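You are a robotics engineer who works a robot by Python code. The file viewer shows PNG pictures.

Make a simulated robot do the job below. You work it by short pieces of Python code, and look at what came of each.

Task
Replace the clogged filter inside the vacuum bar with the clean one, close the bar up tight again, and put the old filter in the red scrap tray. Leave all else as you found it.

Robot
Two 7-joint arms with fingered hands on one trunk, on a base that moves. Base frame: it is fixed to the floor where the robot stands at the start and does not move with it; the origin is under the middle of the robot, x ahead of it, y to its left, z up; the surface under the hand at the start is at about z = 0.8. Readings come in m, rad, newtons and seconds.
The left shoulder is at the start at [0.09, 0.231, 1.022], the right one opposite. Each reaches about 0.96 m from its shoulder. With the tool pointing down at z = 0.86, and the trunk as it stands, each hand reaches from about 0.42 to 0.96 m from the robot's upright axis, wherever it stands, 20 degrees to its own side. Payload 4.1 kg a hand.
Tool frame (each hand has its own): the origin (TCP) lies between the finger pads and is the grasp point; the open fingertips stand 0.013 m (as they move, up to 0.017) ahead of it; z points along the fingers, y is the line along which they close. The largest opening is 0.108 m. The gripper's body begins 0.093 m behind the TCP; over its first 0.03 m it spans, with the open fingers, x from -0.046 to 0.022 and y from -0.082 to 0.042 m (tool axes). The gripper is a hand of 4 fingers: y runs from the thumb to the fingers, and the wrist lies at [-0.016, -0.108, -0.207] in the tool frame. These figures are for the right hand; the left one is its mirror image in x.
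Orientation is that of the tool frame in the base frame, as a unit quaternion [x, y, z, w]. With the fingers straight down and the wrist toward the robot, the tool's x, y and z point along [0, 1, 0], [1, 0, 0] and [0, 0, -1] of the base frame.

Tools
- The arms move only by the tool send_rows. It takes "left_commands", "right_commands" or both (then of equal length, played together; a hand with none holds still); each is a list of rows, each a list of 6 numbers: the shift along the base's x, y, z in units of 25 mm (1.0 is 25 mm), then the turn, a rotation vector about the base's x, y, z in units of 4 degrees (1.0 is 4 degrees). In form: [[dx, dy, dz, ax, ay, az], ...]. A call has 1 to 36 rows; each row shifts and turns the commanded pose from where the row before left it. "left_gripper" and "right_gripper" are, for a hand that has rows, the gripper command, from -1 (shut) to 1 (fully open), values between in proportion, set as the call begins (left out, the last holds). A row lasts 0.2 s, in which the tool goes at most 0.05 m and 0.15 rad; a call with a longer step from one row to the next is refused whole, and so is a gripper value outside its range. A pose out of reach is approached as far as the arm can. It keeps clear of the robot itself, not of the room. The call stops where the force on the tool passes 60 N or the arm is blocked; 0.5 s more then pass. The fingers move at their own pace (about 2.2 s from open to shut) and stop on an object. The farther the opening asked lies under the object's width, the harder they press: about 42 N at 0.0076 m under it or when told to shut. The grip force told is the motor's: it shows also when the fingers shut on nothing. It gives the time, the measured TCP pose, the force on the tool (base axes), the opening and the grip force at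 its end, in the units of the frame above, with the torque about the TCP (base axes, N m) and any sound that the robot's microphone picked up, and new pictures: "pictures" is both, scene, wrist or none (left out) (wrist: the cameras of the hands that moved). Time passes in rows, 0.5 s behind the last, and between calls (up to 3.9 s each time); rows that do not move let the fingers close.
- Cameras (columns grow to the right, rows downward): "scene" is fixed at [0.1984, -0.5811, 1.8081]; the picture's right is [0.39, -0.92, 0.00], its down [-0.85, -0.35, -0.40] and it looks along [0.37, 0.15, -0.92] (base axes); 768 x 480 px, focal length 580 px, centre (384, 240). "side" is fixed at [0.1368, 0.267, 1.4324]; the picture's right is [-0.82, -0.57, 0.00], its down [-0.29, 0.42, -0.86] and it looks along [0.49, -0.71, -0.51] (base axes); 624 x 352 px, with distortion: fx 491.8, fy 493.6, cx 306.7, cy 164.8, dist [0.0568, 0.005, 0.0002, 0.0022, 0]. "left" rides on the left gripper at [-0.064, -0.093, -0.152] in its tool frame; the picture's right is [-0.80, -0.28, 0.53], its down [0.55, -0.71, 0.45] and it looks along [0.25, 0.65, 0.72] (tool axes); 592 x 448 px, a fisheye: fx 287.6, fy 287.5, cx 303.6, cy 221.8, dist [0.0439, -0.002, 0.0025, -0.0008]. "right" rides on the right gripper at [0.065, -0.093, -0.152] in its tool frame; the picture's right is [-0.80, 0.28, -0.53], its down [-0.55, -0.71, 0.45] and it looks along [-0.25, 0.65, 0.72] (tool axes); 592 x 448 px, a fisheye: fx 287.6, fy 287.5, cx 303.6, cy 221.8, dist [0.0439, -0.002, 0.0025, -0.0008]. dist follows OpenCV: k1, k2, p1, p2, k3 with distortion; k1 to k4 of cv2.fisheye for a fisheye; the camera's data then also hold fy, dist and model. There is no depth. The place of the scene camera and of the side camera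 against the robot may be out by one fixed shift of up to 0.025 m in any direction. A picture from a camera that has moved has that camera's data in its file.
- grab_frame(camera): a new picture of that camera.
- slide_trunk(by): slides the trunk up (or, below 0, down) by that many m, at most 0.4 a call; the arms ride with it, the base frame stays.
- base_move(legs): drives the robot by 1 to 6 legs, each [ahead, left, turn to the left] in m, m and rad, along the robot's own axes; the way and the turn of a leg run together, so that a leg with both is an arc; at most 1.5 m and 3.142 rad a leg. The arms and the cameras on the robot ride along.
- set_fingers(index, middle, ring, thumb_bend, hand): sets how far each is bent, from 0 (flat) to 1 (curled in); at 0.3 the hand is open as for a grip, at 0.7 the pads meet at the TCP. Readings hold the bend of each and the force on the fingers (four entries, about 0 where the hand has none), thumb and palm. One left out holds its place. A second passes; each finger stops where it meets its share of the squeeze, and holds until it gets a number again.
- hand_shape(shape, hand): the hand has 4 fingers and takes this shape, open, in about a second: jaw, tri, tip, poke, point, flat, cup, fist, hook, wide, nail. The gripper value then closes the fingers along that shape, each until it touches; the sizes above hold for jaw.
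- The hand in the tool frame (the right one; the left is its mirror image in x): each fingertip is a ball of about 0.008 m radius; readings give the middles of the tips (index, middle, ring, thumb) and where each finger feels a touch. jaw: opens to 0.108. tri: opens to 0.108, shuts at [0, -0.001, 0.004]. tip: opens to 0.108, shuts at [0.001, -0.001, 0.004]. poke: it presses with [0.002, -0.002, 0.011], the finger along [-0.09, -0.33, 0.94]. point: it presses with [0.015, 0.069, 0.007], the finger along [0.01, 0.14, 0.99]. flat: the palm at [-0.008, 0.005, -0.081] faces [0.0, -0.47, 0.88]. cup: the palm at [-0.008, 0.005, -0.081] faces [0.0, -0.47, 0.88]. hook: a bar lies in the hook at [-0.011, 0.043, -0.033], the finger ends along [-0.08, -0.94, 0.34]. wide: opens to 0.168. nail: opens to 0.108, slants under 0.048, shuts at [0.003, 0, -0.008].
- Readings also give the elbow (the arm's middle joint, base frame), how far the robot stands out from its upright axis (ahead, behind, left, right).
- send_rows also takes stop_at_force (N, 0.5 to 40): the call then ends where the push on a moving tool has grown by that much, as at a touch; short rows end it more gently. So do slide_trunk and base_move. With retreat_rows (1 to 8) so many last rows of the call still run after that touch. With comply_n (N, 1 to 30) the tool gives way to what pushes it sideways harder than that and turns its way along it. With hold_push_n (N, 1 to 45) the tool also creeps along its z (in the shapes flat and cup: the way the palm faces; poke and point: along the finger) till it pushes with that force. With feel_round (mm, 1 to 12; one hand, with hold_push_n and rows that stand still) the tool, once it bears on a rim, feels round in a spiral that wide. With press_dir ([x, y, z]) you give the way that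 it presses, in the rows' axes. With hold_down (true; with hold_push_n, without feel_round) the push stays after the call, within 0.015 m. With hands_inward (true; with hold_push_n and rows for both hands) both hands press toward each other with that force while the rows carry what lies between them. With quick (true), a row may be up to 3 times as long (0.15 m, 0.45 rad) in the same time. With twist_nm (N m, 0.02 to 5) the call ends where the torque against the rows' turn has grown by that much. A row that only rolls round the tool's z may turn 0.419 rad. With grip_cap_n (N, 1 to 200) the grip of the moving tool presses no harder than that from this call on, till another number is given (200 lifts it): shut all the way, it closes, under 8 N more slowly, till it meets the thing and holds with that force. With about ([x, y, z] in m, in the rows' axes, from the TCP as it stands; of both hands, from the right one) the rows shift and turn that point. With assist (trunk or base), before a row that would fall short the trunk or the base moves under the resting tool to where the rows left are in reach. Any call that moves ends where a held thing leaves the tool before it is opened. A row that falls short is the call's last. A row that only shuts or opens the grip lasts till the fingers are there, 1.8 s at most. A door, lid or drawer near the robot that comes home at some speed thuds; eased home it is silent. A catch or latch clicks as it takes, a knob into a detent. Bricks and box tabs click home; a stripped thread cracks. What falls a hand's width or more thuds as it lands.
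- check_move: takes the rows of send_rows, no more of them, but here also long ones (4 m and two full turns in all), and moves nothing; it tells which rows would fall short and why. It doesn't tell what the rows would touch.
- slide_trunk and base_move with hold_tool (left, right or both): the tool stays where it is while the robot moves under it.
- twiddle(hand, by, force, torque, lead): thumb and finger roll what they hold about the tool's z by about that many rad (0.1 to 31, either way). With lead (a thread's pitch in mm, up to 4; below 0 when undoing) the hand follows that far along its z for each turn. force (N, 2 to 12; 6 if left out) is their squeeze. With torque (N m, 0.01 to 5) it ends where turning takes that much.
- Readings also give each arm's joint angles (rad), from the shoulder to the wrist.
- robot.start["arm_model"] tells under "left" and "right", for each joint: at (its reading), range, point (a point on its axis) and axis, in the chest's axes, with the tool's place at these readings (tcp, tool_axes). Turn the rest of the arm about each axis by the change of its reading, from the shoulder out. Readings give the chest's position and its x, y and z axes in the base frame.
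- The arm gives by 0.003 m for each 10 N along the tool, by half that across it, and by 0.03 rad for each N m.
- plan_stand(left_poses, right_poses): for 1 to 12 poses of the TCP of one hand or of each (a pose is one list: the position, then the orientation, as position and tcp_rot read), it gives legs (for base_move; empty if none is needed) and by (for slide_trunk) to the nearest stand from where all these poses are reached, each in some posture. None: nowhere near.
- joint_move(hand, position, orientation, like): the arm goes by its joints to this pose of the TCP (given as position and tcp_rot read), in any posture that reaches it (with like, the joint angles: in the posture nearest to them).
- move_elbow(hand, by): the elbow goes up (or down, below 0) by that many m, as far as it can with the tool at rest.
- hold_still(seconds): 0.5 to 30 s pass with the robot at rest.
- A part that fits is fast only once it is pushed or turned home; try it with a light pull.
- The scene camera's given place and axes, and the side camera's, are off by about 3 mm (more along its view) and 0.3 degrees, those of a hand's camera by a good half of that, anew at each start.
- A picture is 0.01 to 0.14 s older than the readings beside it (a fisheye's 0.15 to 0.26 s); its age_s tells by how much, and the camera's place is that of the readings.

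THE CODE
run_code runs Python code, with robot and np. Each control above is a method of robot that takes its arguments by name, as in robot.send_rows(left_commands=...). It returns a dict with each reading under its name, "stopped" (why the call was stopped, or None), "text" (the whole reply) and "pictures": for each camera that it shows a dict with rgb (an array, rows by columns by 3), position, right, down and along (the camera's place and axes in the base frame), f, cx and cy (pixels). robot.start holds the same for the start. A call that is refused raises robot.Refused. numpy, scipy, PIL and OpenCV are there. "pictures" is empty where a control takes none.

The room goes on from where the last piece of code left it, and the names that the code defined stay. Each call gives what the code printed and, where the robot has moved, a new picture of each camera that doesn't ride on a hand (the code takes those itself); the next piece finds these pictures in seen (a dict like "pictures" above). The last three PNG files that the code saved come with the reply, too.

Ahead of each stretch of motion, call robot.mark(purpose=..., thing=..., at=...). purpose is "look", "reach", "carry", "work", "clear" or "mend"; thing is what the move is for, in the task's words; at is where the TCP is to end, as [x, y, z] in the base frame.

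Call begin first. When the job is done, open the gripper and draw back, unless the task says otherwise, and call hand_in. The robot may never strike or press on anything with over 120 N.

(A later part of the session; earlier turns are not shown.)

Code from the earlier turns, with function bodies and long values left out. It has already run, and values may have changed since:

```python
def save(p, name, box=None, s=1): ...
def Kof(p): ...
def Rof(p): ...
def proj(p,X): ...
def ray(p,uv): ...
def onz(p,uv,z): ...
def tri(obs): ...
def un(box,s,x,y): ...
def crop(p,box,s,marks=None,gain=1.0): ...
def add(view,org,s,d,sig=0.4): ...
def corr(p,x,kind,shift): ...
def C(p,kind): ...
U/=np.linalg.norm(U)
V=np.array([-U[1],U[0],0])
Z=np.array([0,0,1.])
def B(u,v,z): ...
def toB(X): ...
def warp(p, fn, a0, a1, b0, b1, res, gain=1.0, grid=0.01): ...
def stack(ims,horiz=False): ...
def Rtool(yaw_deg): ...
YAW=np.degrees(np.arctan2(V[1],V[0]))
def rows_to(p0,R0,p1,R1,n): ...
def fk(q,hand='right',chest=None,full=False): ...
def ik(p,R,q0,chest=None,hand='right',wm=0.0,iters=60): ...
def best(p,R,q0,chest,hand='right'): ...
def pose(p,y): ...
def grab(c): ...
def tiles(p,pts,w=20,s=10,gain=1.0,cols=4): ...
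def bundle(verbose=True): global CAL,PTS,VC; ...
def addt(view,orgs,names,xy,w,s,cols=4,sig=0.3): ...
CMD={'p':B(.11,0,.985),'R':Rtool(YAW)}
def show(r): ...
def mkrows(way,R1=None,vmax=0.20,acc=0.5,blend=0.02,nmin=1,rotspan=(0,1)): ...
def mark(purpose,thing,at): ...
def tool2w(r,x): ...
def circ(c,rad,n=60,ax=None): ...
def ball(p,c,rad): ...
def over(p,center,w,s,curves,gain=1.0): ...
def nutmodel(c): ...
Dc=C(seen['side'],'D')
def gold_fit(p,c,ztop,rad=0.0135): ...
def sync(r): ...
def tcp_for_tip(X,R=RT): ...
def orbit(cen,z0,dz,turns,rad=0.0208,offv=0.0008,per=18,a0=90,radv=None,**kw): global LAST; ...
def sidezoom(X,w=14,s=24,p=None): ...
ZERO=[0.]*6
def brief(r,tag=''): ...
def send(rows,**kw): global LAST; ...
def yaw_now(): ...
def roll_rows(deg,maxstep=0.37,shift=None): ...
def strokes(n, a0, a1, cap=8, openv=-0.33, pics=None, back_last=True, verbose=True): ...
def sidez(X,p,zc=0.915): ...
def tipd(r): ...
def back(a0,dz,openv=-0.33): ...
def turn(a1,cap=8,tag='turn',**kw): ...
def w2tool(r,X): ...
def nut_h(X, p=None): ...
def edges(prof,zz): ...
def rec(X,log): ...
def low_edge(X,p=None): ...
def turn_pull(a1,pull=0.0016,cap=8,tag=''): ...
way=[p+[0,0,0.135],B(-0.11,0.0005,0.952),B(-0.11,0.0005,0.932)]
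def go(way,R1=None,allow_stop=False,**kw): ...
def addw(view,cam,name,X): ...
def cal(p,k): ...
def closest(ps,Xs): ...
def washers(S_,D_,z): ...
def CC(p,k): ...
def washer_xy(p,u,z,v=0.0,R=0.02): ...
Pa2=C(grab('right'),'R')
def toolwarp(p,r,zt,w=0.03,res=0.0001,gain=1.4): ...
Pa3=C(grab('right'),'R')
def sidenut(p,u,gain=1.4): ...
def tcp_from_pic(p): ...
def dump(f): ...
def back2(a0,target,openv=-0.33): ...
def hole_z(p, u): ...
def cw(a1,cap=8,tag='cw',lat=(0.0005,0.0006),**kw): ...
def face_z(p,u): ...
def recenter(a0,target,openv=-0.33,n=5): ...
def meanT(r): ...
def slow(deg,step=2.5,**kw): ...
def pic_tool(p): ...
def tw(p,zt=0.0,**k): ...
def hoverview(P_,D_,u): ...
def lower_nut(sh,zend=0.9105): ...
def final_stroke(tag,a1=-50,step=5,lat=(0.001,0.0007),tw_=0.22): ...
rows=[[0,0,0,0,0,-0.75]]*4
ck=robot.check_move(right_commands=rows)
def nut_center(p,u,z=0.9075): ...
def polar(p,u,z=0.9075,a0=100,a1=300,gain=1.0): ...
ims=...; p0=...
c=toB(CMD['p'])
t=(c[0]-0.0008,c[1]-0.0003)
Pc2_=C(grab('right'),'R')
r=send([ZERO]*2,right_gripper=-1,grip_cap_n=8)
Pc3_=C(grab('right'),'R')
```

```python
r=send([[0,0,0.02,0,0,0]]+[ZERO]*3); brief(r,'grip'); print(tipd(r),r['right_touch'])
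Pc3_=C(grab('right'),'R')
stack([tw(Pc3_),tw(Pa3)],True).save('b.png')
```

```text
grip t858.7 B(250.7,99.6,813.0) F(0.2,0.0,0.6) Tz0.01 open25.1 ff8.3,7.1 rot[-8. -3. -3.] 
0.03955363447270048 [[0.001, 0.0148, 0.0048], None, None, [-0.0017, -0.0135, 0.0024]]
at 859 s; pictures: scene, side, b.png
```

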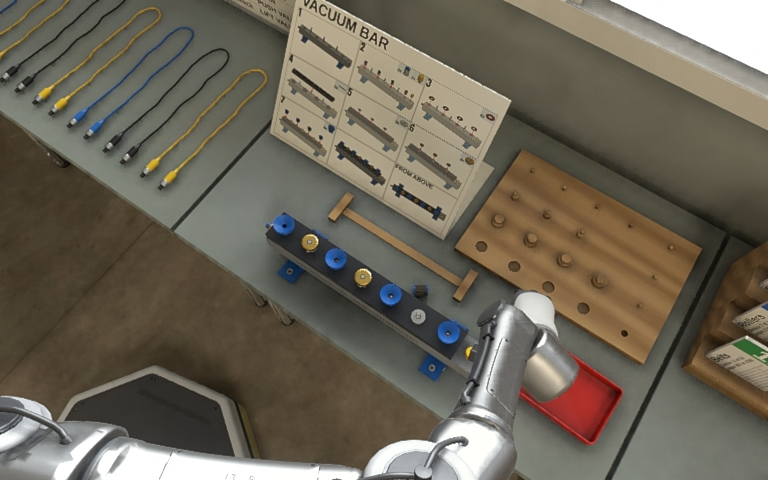

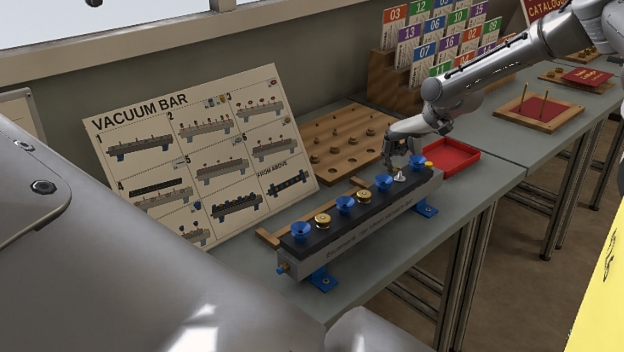

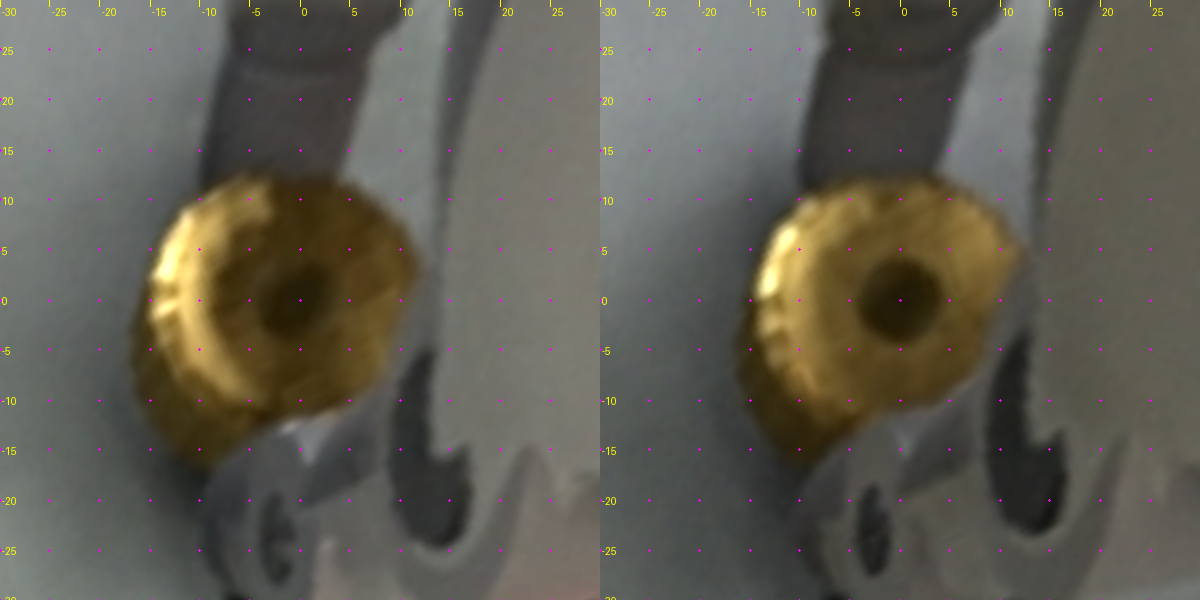

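```python
p0=CMD['p'].copy()
way=[p0+0.125*Z,B(0.20,0.065,0.954),B(0.1105,-0.0015,0.954),B(0.1105,-0.0015,0.927)]
kw=dict(R1=Rtool(YAW+50),vmax=0.2,acc=0.4,blend=0.025,rotspan=(0.15,0.9))
rows=mkrows(way,**kw)
rows=rows[0] if isinstance(rows,tuple) else rows
ck=robot.check_move(right_commands=rows); print(ck['text'][:300])
if ck['text'].startswith('every row'):
    mark('carry','thumb nut',B(0.1108,-0.001,0.913))
    r=go(way,tail=1,**kw); brief(r,'hover')
    Pc4=C(grab('right'),'R'); Dc4=C(grab('side'),'D')
    hoverview(Pc4,Dc4,0.11).save('a.png')
```

```text
every row is in reach
right fingertips at the last pose, as now bent (base frame): [[0.49, -0.513, 0.924], [0.476, -0.535, 0.989], [0.485, -0.55, 0.997], [0.46, -0.538, 0.924]]
t 862.0 stop None | pos [ 0.4742 -0.5251  0.9283] B [ 0.1112 -0.0003  0.9283] | cmdB [ 0.1105 -0.0015  0.927 ] | F [-0.8, 0.7, -1.2] T [-0.02, -0.02, -0.01] | open 0.024 grip 7.4 [6.8, 0.1, 0.0, 0.1, 6.8, 0.0]
   q [0.777, 1.843, -1.297, 2.002, 2.11, -0.396, -0.702] tips [-0.0006, 0.0186, 0.004] [-0.0007, -0.0192, 0.0032] rotErr [ 0.1 -4.5 -2.4]
   >> right_touch: [[0.0012, 0.0139, 0.004], -, -, [-0.0005, -0.0127, 0.0032]]
   >> right joints allow a turn about the tool's z of: [0.0, -2.967]
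hover t862.0 B(111.2,-0.3,928.3) F(-0.5,-0.9,-1.2) Tz-0.01 open24.0 ff6.8,6.8 rot[ 0. -4. -2.] 
tcp [111.7  -0.5 926.8]
at 862 s; pictures: scene, side, a.png
```

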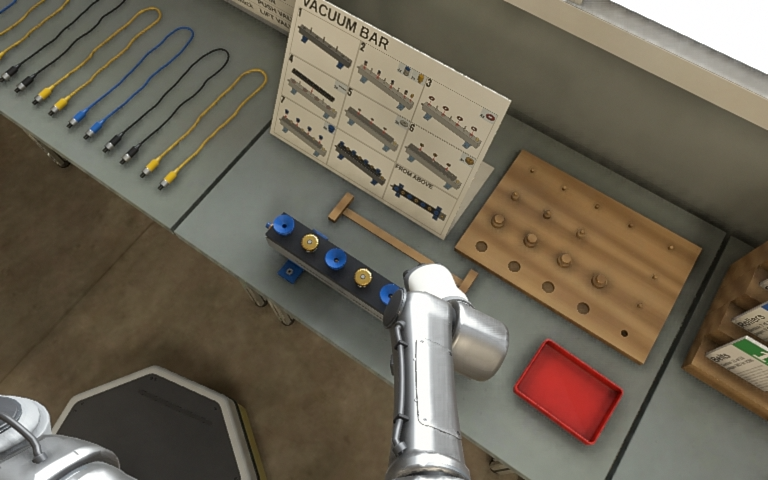

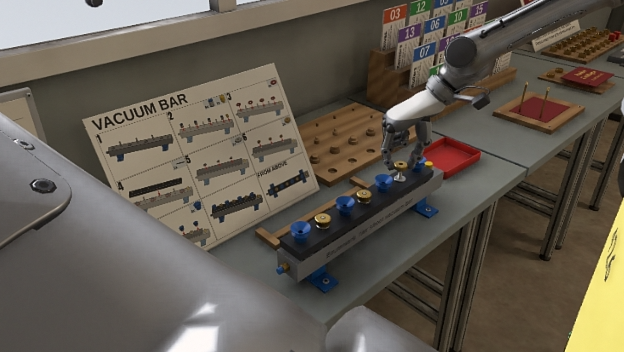

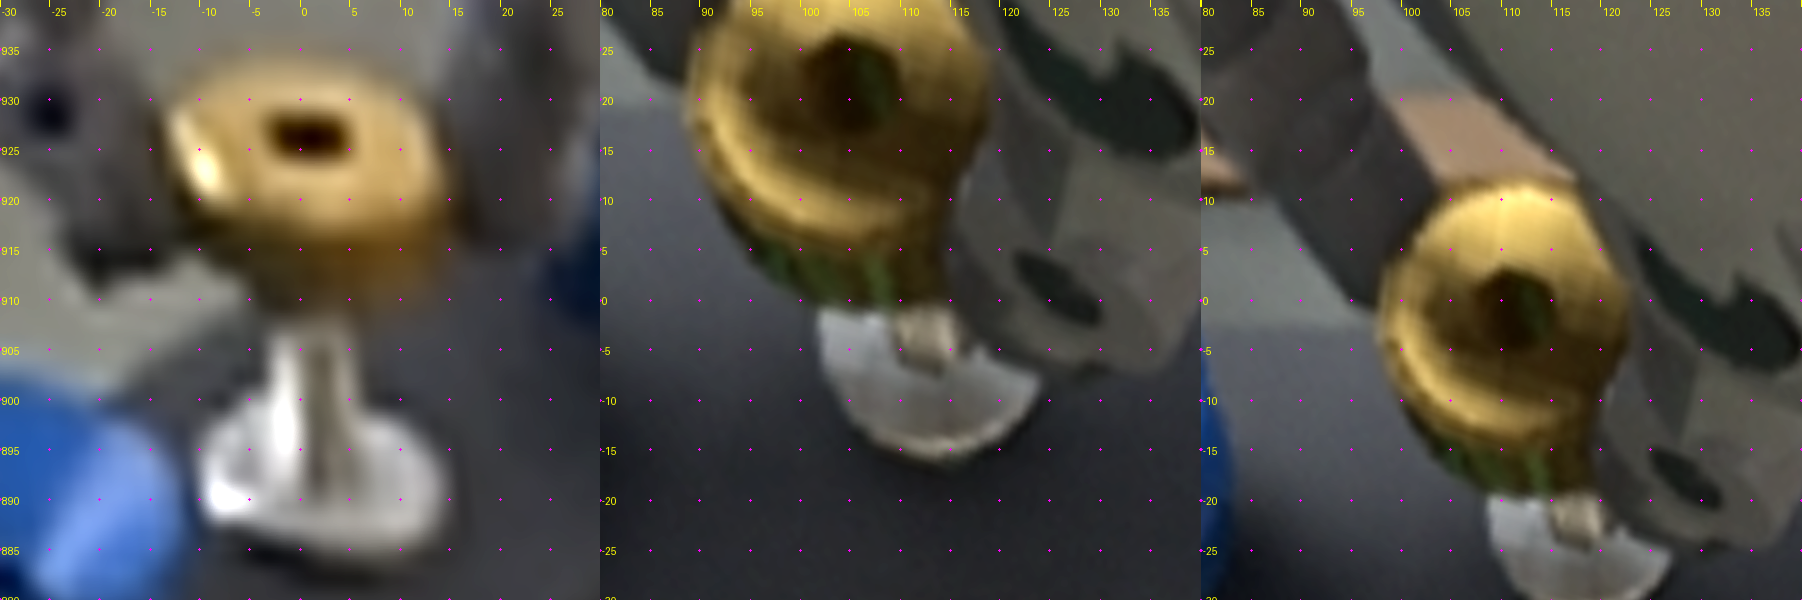

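```python
r=lower_nut(0.0008*U-0.0003*V)
Pc5=C(grab('right'),'R'); Dc5=C(grab('side'),'D')
stack([tw(Pc5),sidenut(Dc5,0.11),sidenut(Dc,0.11)],True).save('a.png')
print(face_z(Dc5,0.11),face_z(Dc,0.11))
```

```text
t 864.2 stop stopped in row 9 (right hand): the force on the tool changed by as much as was asked; the commanded pose now lies on the row's line, as far along as the tool got | pos [ 0.4737 -0.5261  0.9142] B [ 0.1123 -0.0006  0.9142] | cmdB [ 0.1123 -0.0006  0.9142] | F [2.0, -0.4, -1.4] T [-0.04, -0.01, 0.0] | open 0.0248 grip 8.3 [7.7, 0.1, 0.1, 0.0, 6.1, 0.1]
   q [0.757, 1.822, -1.304, 1.988, 2.11, -0.374, -0.717] tips [0.0003, 0.02, 0.0033] [-0.0007, -0.0192, 0.0032] rotErr [ 0.1 -4.5 -2.4]
   >> right_touch: [[0.0007, 0.0153, 0.0042], -, -, [-0.001, -0.012, 0.0031]]
   >> right joints allow a turn about the tool's z of: [0.0, -2.967]
   >> stopped in row 9 (right hand): the force on the tool changed by as much as was asked; the commanded pose now lies on the row's line, as far along as the tool got
903.5000000000001 898.6
at 864 s; pictures: scene, side, a.png
```

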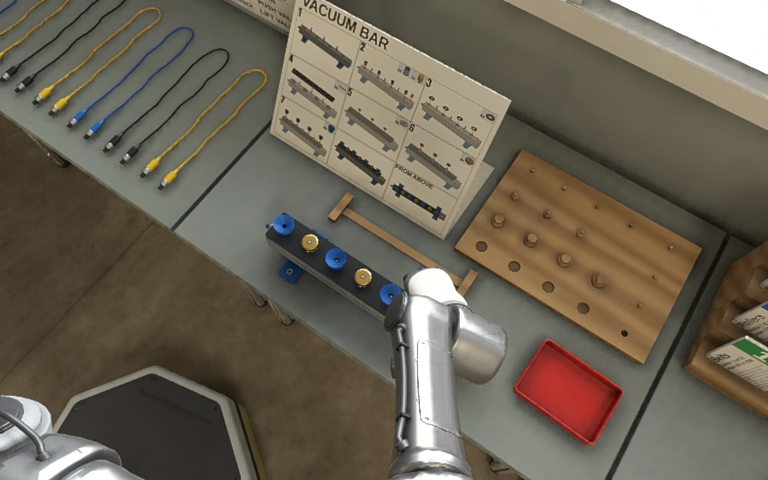

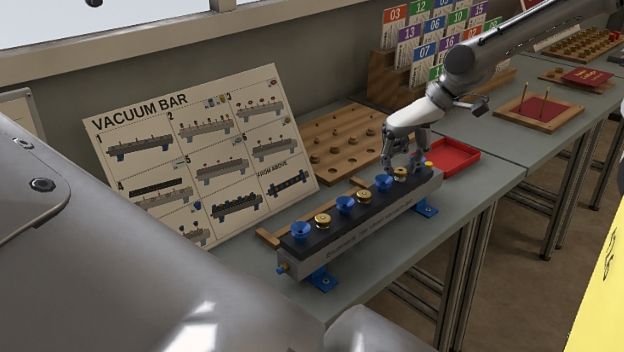

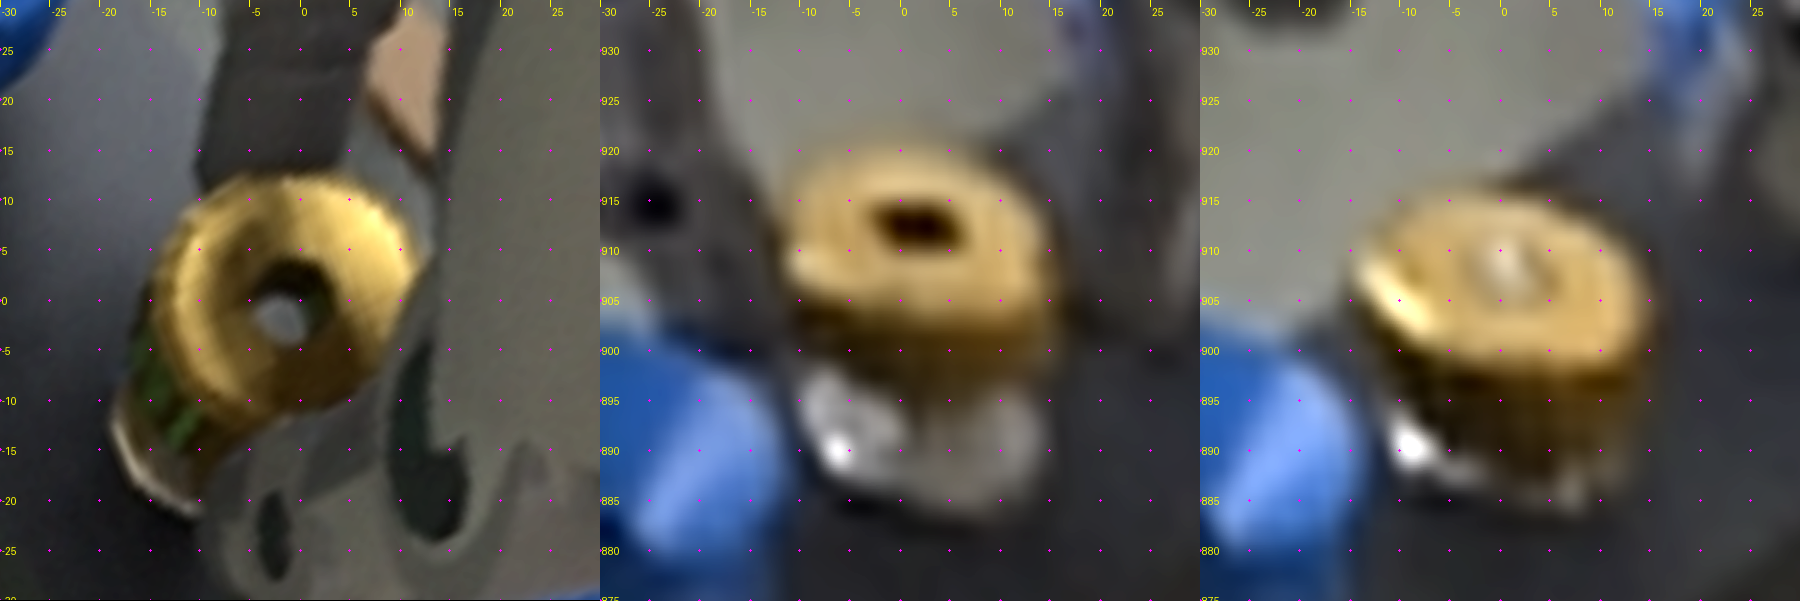

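```python
mark('work','thumb nut',B(0.1105,0.0,0.906))
print(toB(CMD['p']),yaw_now())
r=send(roll_rows(-100,maxstep=0.3,shift=-0.001*U+0.0013*V),hold_push_n=2.5,twist_nm=0.18)
brief(r,'s1')
assert not r['stopped']
c=toB(CMD['p']); CMD['p']=B(c[0],c[1],toB(np.array(r['right_position']))[2]-0.0006)
h3=[Dc5]; z=0.9105
for i in range(2):
    r=back2(50,B(0.1100,-0.001,z))
    Dk=C(grab('side'),'D'); h3.append(Dk); Pk=C(grab('right'),'R'); print('   face',round(face_z(Dk,0.11),1),np.round(toB(np.array(r['right_position']))*1000,1))
    r=cw(-50,tag=f's{i+2}',twist_nm=0.18,lat=(0.0007,0.0007))
    if r['stopped']: break
    z-=0.00035
stack([sidenut(h,0.11) for h in h3],True).save('a.png')
stack([tw(Pk,-0.002),tw(C(grab('right'),'R'),-0.002)],True).save('b.png')
```

```text
[ 0.1113 -0.0018  0.9142] 50.0
s1 t866.5 B(111.5,0.4,909.7) F(-0.3,-3.0,2.2) Tz-0.01 open25.9 ff5.9,7.8 rot[-5.  3. -2.] 
   face 903.1 [110.9  -0.5 909.4]
s2 td38.0 t874.1 B(113.6,1.5,909.7) F(1.1,-2.1,-0.3) Tz0.03 open24.3 ff5.7,6.4 rot[-7. -4. -2.] 
   face 903.1 [111.9   0.8 908.8]
s3 td38.7 t880.7 B(112.8,1.1,909.1) F(1.2,-2.3,0.0) Tz0.00 open25.5 ff6.3,6.7 rot[-4. -1.  0.]
at 881 s; pictures: scene, side, a.png, b.png
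```

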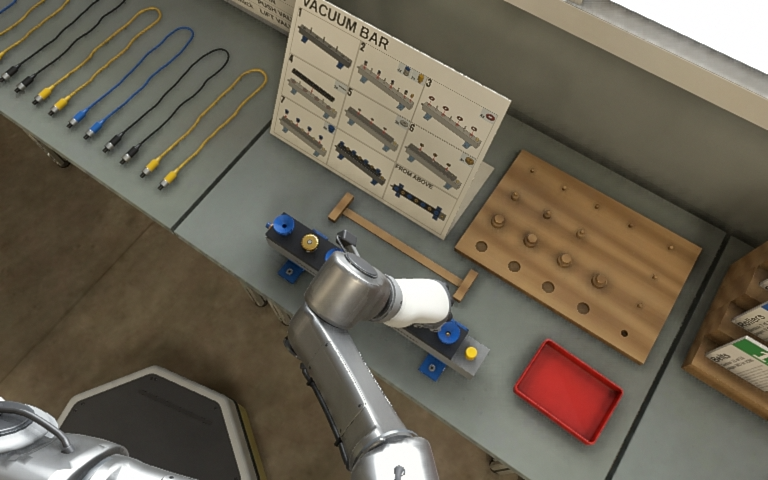

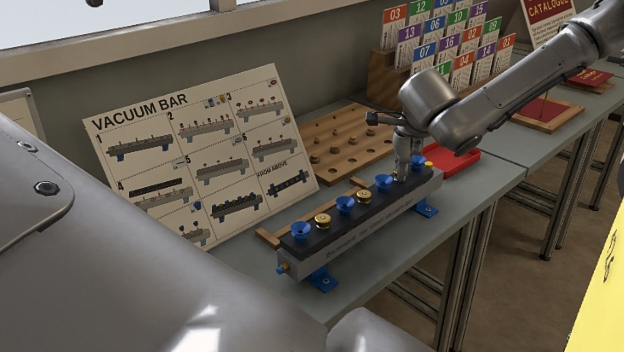

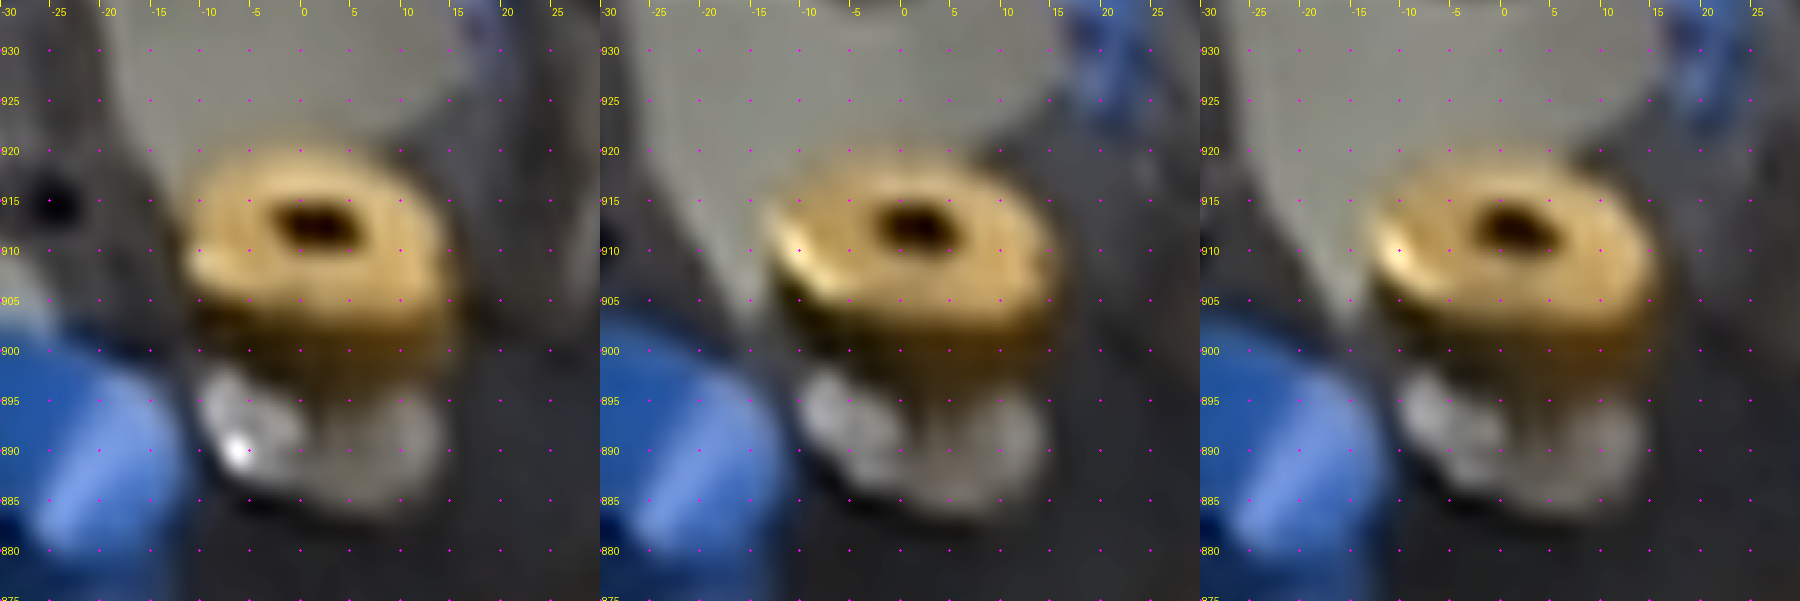

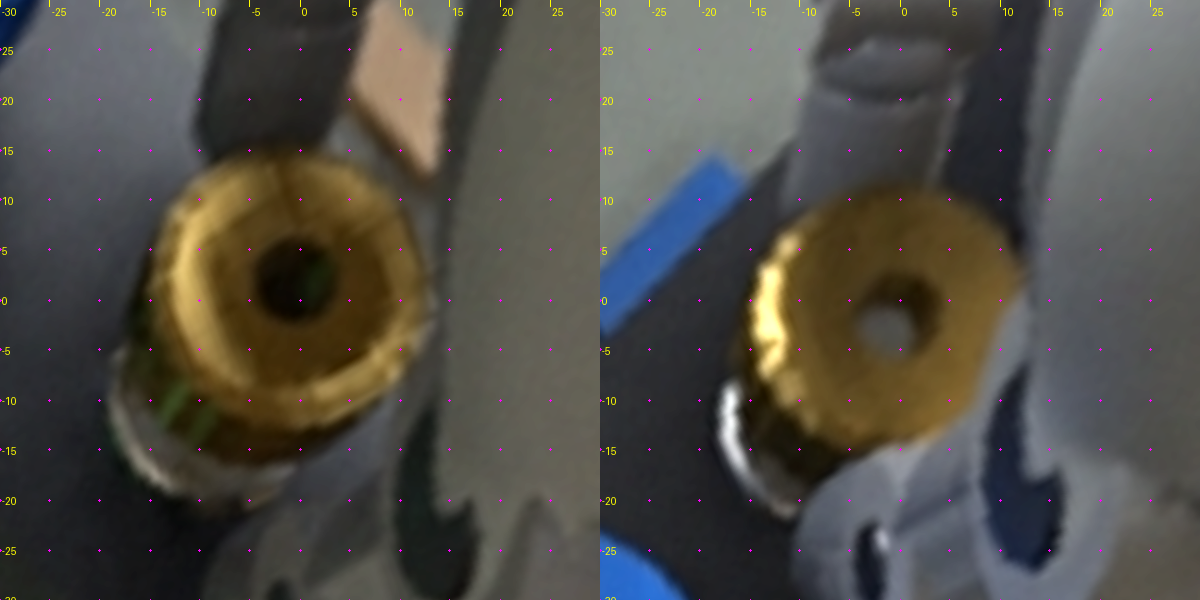

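```python
nst=3; z=0.9102
while nst<15:
    r=back2(50,B(0.1097,-0.0011,z))
    Dk=C(grab('side'),'D'); h3.append(Dk); f=face_z(Dk,0.11); print('   face',round(f,1))
    if nst==6 and f>902.4: print('not sinking'); break
    if f<=898.35: break
    nst+=1
    r=cw(-50,tag=f's{nst}',twist_nm=0.16,lat=(0.0008,0.0002))
    if r['stopped'] or abs(meanT(r))>0.12: break
    z=max(z-0.00038,0.9058)
print(nst,yaw_now(),z)
stack([sidenut(h,0.11) for h in (h3[-2],h3[-1],Dc)],True).save('a.png')
```

```text
face 902.8
s4 td37.9 t887.4 B(111.7,0.2,908.3) F(2.0,-0.9,0.4) Tz0.03 open24.6 ff6.8,6.2 rot[-5.  3.  0.] 
   face 902.7
s5 td39.2 t894.2 B(111.7,0.6,908.6) F(1.6,-0.3,-0.8) Tz0.03 open23.8 ff6.9,5.6 rot[-9.  2. -6.] 
   face 901.7
s6 td38.0 t900.6 B(111.5,0.0,908.1) F(3.2,0.5,0.9) Tz0.03 open22.1 ff8.2,5.9 rot[-6.  0. -4.] 
   face 901.3
s7 td38.1 t907.6 B(112.6,-0.5,909.2) F(1.3,0.2,0.7) Tz0.05 open22.4 ff8.4,6.8 rot[-7.  2. -2.] 
   face 900.9
s8 td39.1 t914.4 B(113.4,-0.7,908.8) F(0.5,0.6,0.4) Tz0.03 open22.3 ff7.1,5.9 rot[-3.  5. -2.] 
   face 900.9
s9 td38.2 t920.8 B(111.8,-0.1,907.7) F(2.0,1.6,-0.8) Tz0.06 open21.8 ff8.6,6.1 rot[-4.  7. -4.] 
   face 900.9
s10 td37.7 t927.9 B(112.2,1.6,907.6) F(0.8,2.3,-0.2) Tz0.02 open22.5 ff7.1,5.7 rot[-10.   6.   3.] 
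   face 900.6
s11 td38.6 t934.9 B(111.9,0.9,906.5) F(2.4,0.7,-0.1) Tz0.05 open20.1 ff8.7,6.4 rot[-6.  0. -6.] 
   face 900.0
s12 td37.6 t941.5 B(112.3,0.5,906.4) F(1.8,0.1,-0.3) Tz0.02 open22.1 ff7.7,6.8 rot[-10.   6.  -2.] 
   face 899.4
s13 td37.5 t948.3 B(112.6,0.8,907.0) F(2.8,0.6,0.1) Tz0.02 open22.3 ff7.8,6.2 rot[-4.  9. -2.] 
   face 899.2
s14 td38.8 t955.3 B(111.9,0.3,906.0) F(1.4,1.2,0.5) Tz0.05 open22.6 ff7.7,5.9 rot[-5.  5. -4.] 
   face 898.6
s15 td39.6 t962.0 B(110.8,1.9,906.7) F(3.4,1.8,0.0) Tz0.03 open22.9 ff8.7,4.9 rot[-5.  3. -2.] 
15 -49.999999999999986 0.9058
at 962 s; pictures: scene, side, a.png
```

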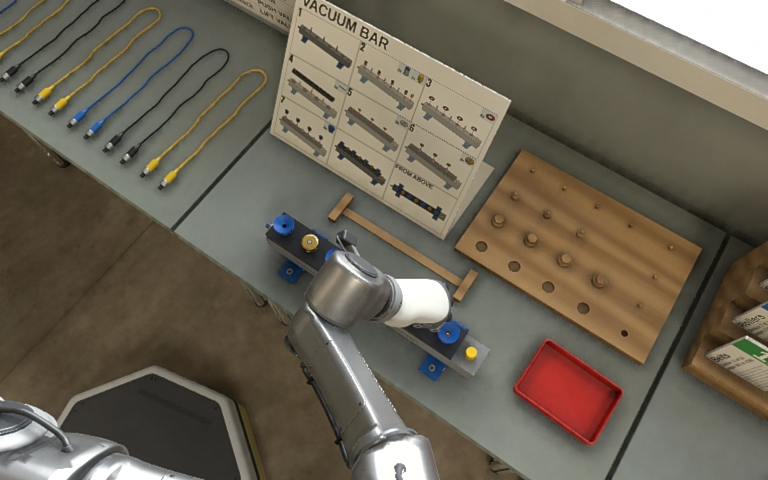

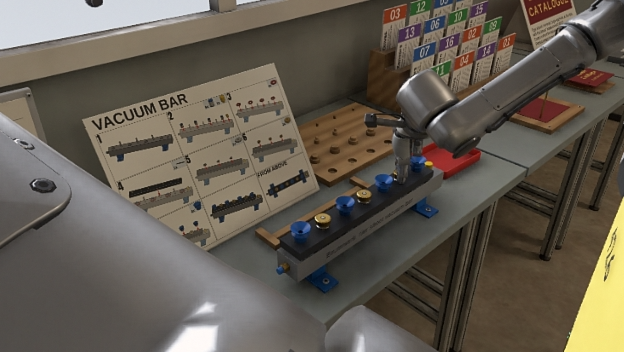

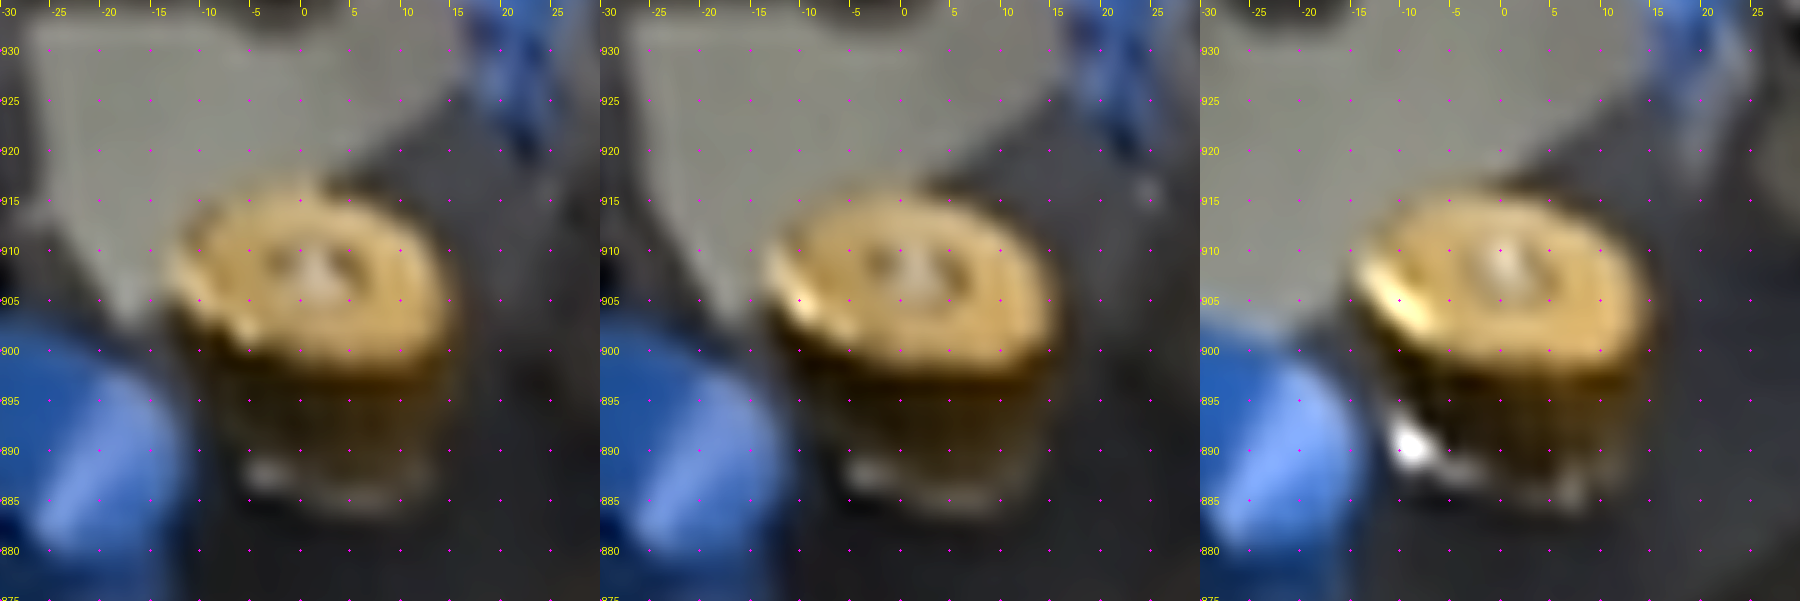

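```python
r=back2(50,B(0.1099,-0.0011,0.9055))
Dk=C(grab('side'),'D'); h3.append(Dk); print('   face',round(face_z(Dk,0.11),1))
sh=(0.0004*U+0.0001*V-0.00017*Z)/10/0.025
r=send([list(ZERO)]*2+[[float(sh[0]),float(sh[1]),float(sh[2]),0,0,-1.25]]*10,right_gripper=-1.0,grip_cap_n=20,twist_nm=0.24)
brief(r,'y%.0f td%.1f'%(yaw_now(),tipd(r)*1000))
pics3=[C(grab('right'),'R')]
while not r['stopped'] and yaw_now()>-45 and abs(meanT(r))<0.24 and np.linalg.norm(r['right_force'])<9:
    r=slow(-10,step=3.4,twist_nm=0.2); brief(r,'y%.0f td%.1f'%(yaw_now(),tipd(r)*1000))
    pics3.append(C(grab('right'),'R'))
stack([polar(p,0.11) for p in pics3],False).save('a.png')
```

```text
face 898.7
y-0 td37.7 t969.6 B(112.7,-0.0,905.0) F(3.9,-1.5,0.6) Tz0.03 open23.6 ff17.1,18.9 rot[-11.  -6.  -3.] 
y-10 td36.5 t971.5 B(110.9,1.7,905.9) F(-1.2,-1.3,0.0) Tz0.06 open21.2 ff17.0,18.1 rot[-8. -3.  1.] 
y-20 td36.5 t972.5 B(111.0,2.2,906.1) F(-0.4,-1.2,-1.5) Tz-0.01 open21.3 ff17.9,19.3 rot[-8.  2. -3.] 
y-30 td37.0 t973.6 B(111.3,2.0,905.9) F(-2.5,1.4,0.3) Tz0.04 open21.7 ff18.4,18.9 rot[-5.  2.  1.] 
y-40 td37.0 t974.8 B(111.4,2.0,905.9) F(-2.7,-0.3,-0.2) Tz0.03 open21.7 ff18.0,19.4 rot[-5.  7. -3.] 
y-50 td37.0 t975.9 B(111.2,2.3,905.9) F(-1.3,-1.5,0.2) Tz0.02 open21.8 ff17.9,19.6 rot[-4.  7.  3.]
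at 976 s; pictures: scene, side, a.png
```

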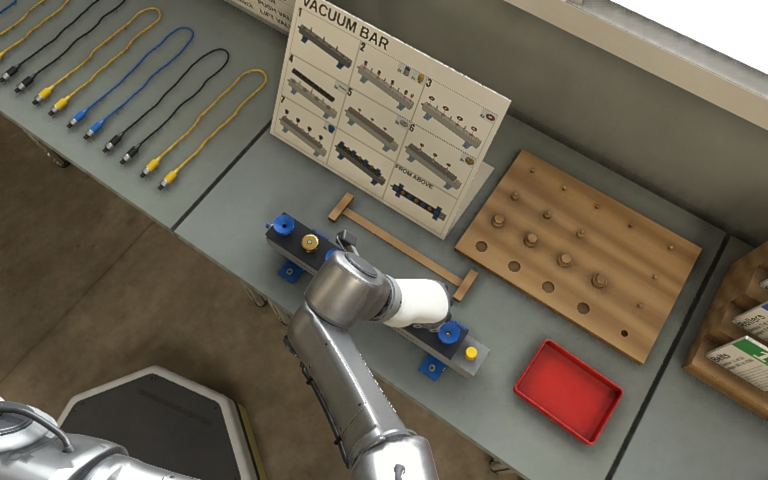

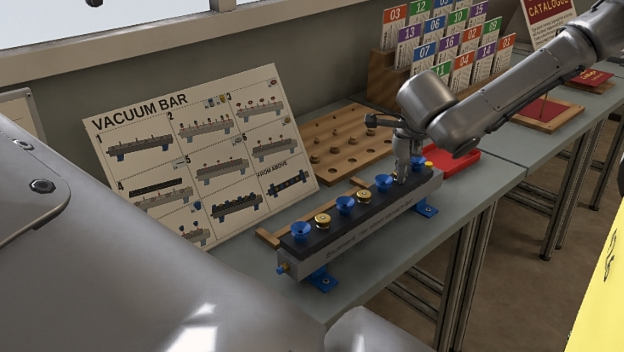

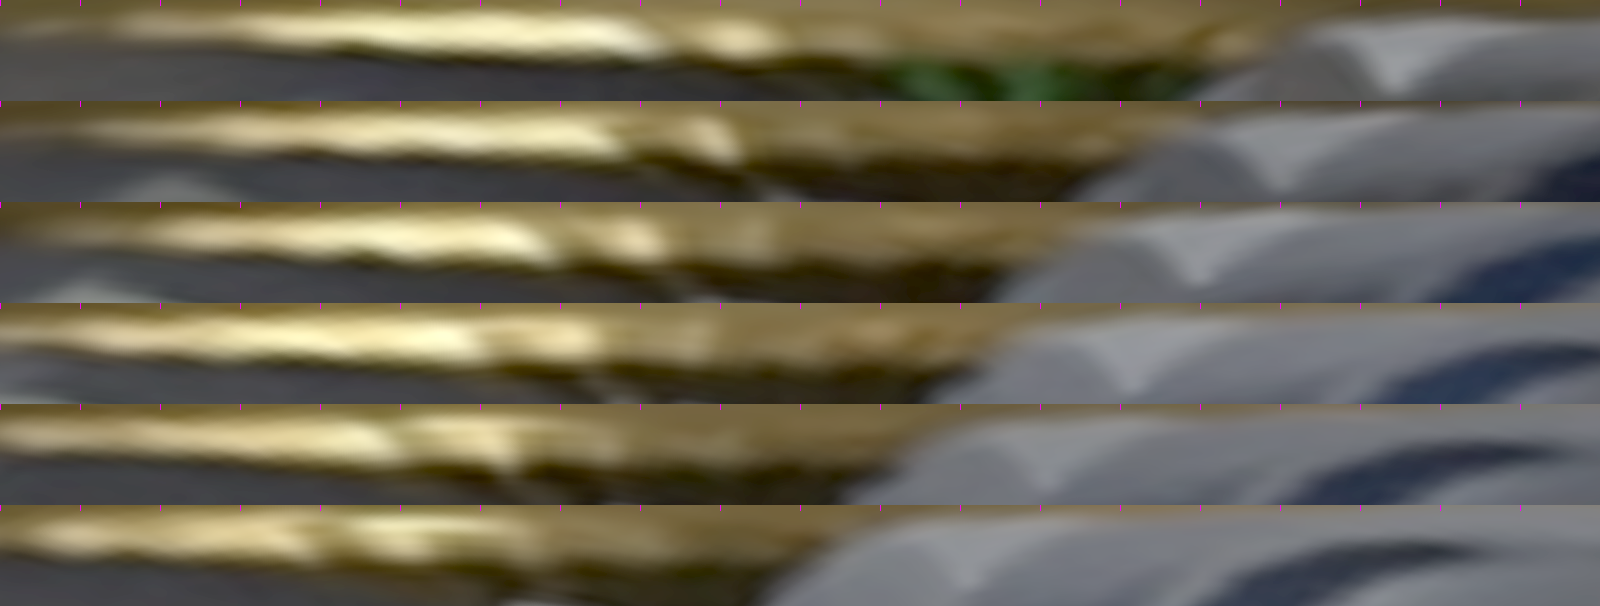

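```python
r=back2(45,B(0.1099,-0.0011,0.9053))
Dk=C(grab('side'),'D'); h3.append(Dk); print('   face',round(face_z(Dk,0.11),1))
r=send([list(ZERO)]*2+[[0,0,0,0,0,-1.25]]*5,right_gripper=-1.0,grip_cap_n=20,twist_nm=0.24)
brief(r,'y%.0f td%.1f'%(yaw_now(),tipd(r)*1000))
pics3=[C(grab('right'),'R')]; Ts=[meanT(r)]
while not r['stopped'] and yaw_now()>-45 and abs(meanT(r))<0.24 and np.linalg.norm(r['right_force'])<9 and sum(t>0.1 for t in Ts)<3:
    r=slow(-10,step=3.4,twist_nm=0.2); brief(r,'y%.0f td%.1f'%(yaw_now(),tipd(r)*1000)); Ts.append(meanT(r))
    pics3.append(C(grab('right'),'R'))
stack([polar(p,0.11,a0=120,a1=320) for p in pics3],False).save('a.png')
```

```text
face 898.3
y20 td36.3 t982.3 B(107.8,1.2,905.6) F(-2.8,-2.0,-0.3) Tz0.10 open18.7 ff19.6,18.5 rot[-7.  1.  3.] 
y10 td36.3 t983.2 B(107.7,1.6,905.5) F(-4.4,-1.5,0.6) Tz0.10 open18.2 ff20.0,18.7 rot[-9. -6.  4.] 
y-0 td36.3 t984.2 B(107.3,2.0,905.5) F(-5.3,2.5,-0.3) Tz0.12 open18.2 ff21.6,17.5 rot[-10.   2.   8.] 
y-10 td35.4 t985.3 B(107.1,2.4,905.7) F(-5.3,2.5,-0.3) Tz0.15 open18.2 ff23.0,17.7 rot[-3. -2.  5.] 
y-20 td35.4 t986.4 B(109.5,3.2,905.6) F(-7.6,5.1,-0.1) Tz0.19 open18.2 ff24.9,17.9 rot[-10.  -3.   7.]
at 986 s; pictures: scene, side, a.png
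```

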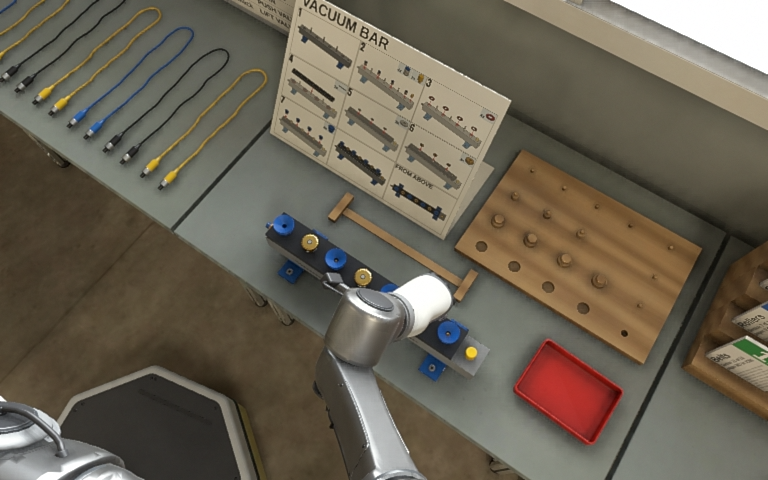

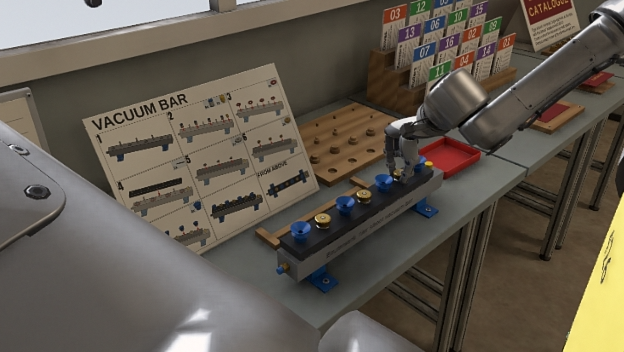

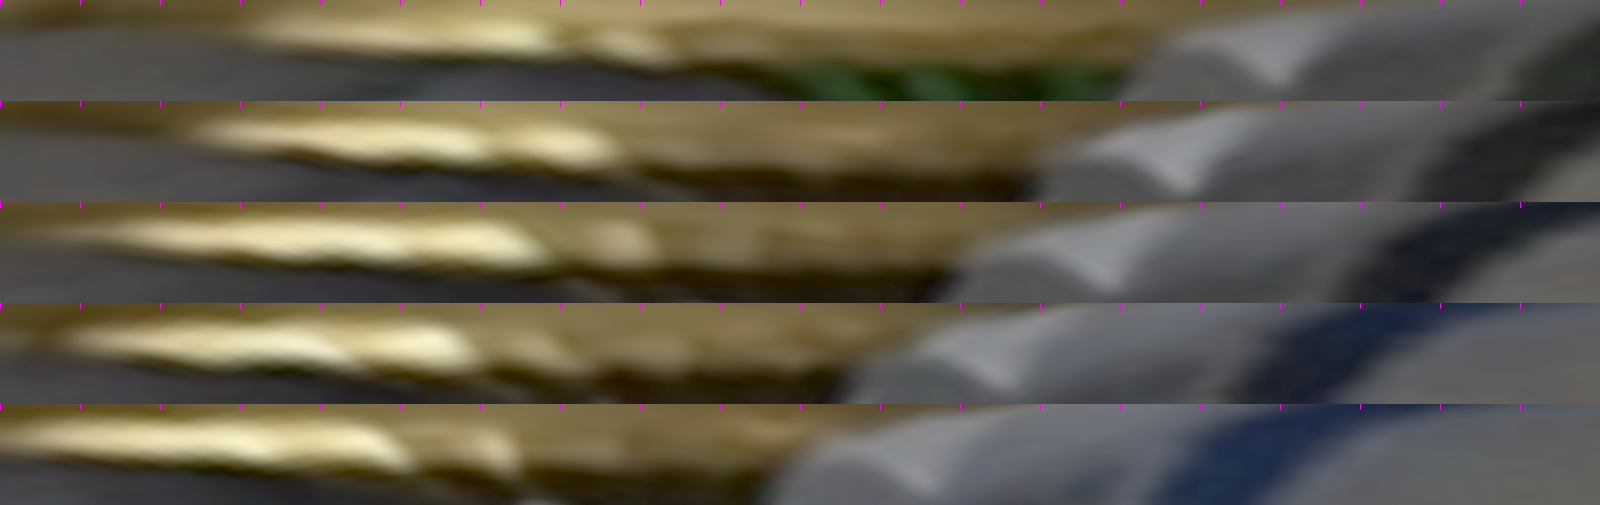

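```python
r=back2(10,B(0.1102,-0.0011,0.9053),openv=-0.4); brief(r,'back')
Pk3=C(grab('right'),'R'); Dk=C(grab('side'),'D'); print(face_z(Dk,0.11))
stack([tw(Pk3,-0.002),sidenut(Dk,0.11),sidenut(Dc,0.11)],True).save('a.png')
```

```text
back t990.1 B(111.1,0.5,904.9) F(-0.1,-0.2,-0.4) Tz0.02 open35.5 ff0.0,0.1 rot[-10.  -4.  -5.] 
898.3000000000001
at 990 s; pictures: scene, side, a.png
```

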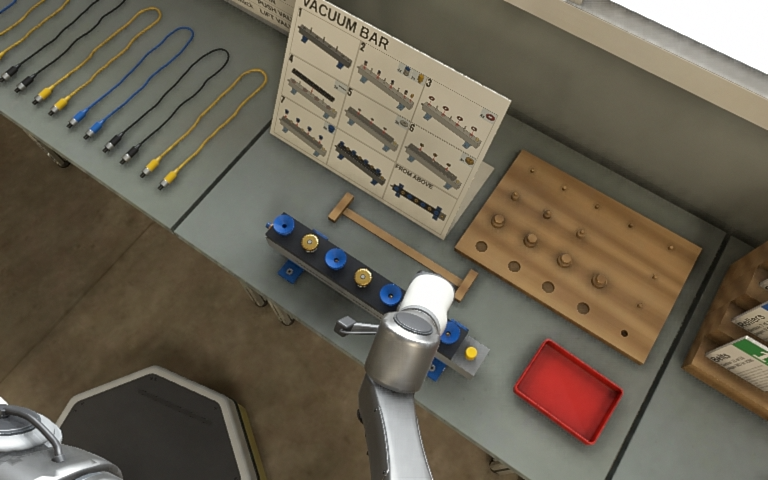

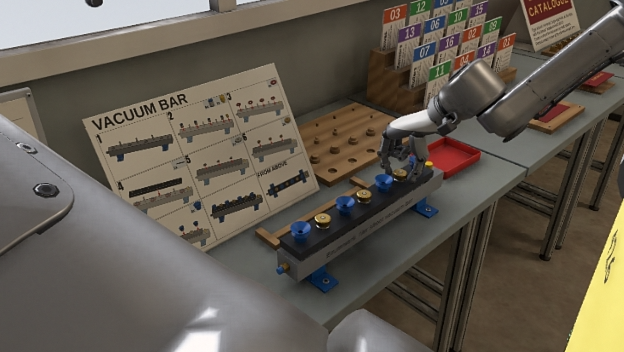

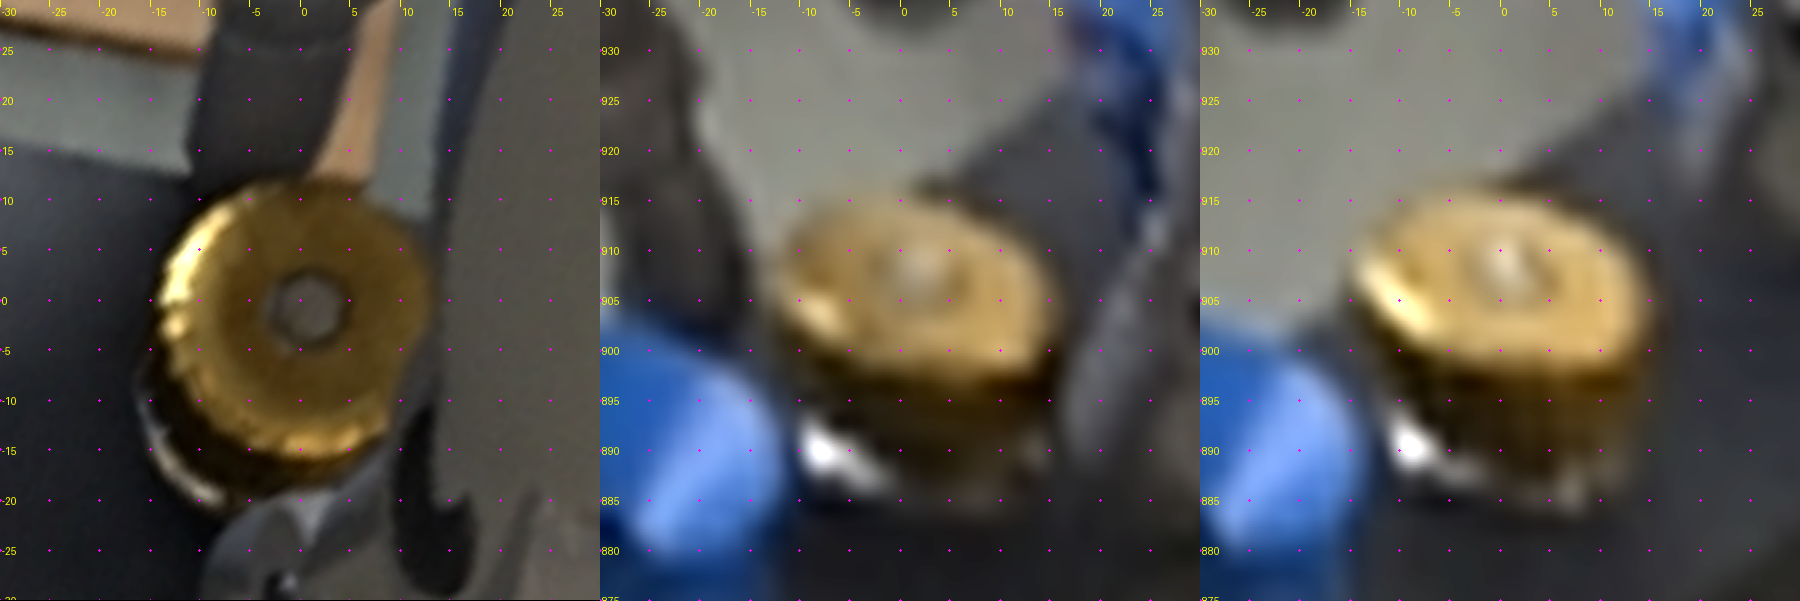

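```python
sh=(0.0009*U-0.0005*V)/0.025
r=send([[float(sh[0]),float(sh[1]),0,0,0,0]]+[list(ZERO)]*5,right_gripper=-1.0,grip_cap_n=22); brief(r,'grip')
pics3=[C(grab('right'),'R')]; Ts=[]
while not r['stopped'] and yaw_now()>-35 and abs(meanT(r))<0.25 and np.linalg.norm(r['right_force'])<9:
    r=slow(-8,step=2.7,twist_nm=0.25); brief(r,'y%.0f td%.1f'%(yaw_now(),tipd(r)*1000)); Ts.append(meanT(r))
    pics3.append(C(grab('right'),'R'))
stack([polar(p,0.11) for p in [Pk3]+pics3],False).save('a.png')
```

```text
grip t991.8 B(111.6,-1.6,903.7) F(-1.7,-2.0,0.5) Tz0.01 open26.2 ff17.6,18.3 rot[-13.  -4.  -8.] 
y6 td34.6 t993.3 B(105.7,-2.1,904.1) F(-4.1,-1.1,-1.1) Tz0.08 open21.9 ff20.2,19.1 rot[0. 0. 0.] stopped in row 3 (right hand): the torque grew by the amount asked; the commanded pose is now the measured one stopped in row 3 (right hand): the torque grew by the amount asked; the commanded pose is now the measured one
at 993 s; pictures: scene, side, a.png
```

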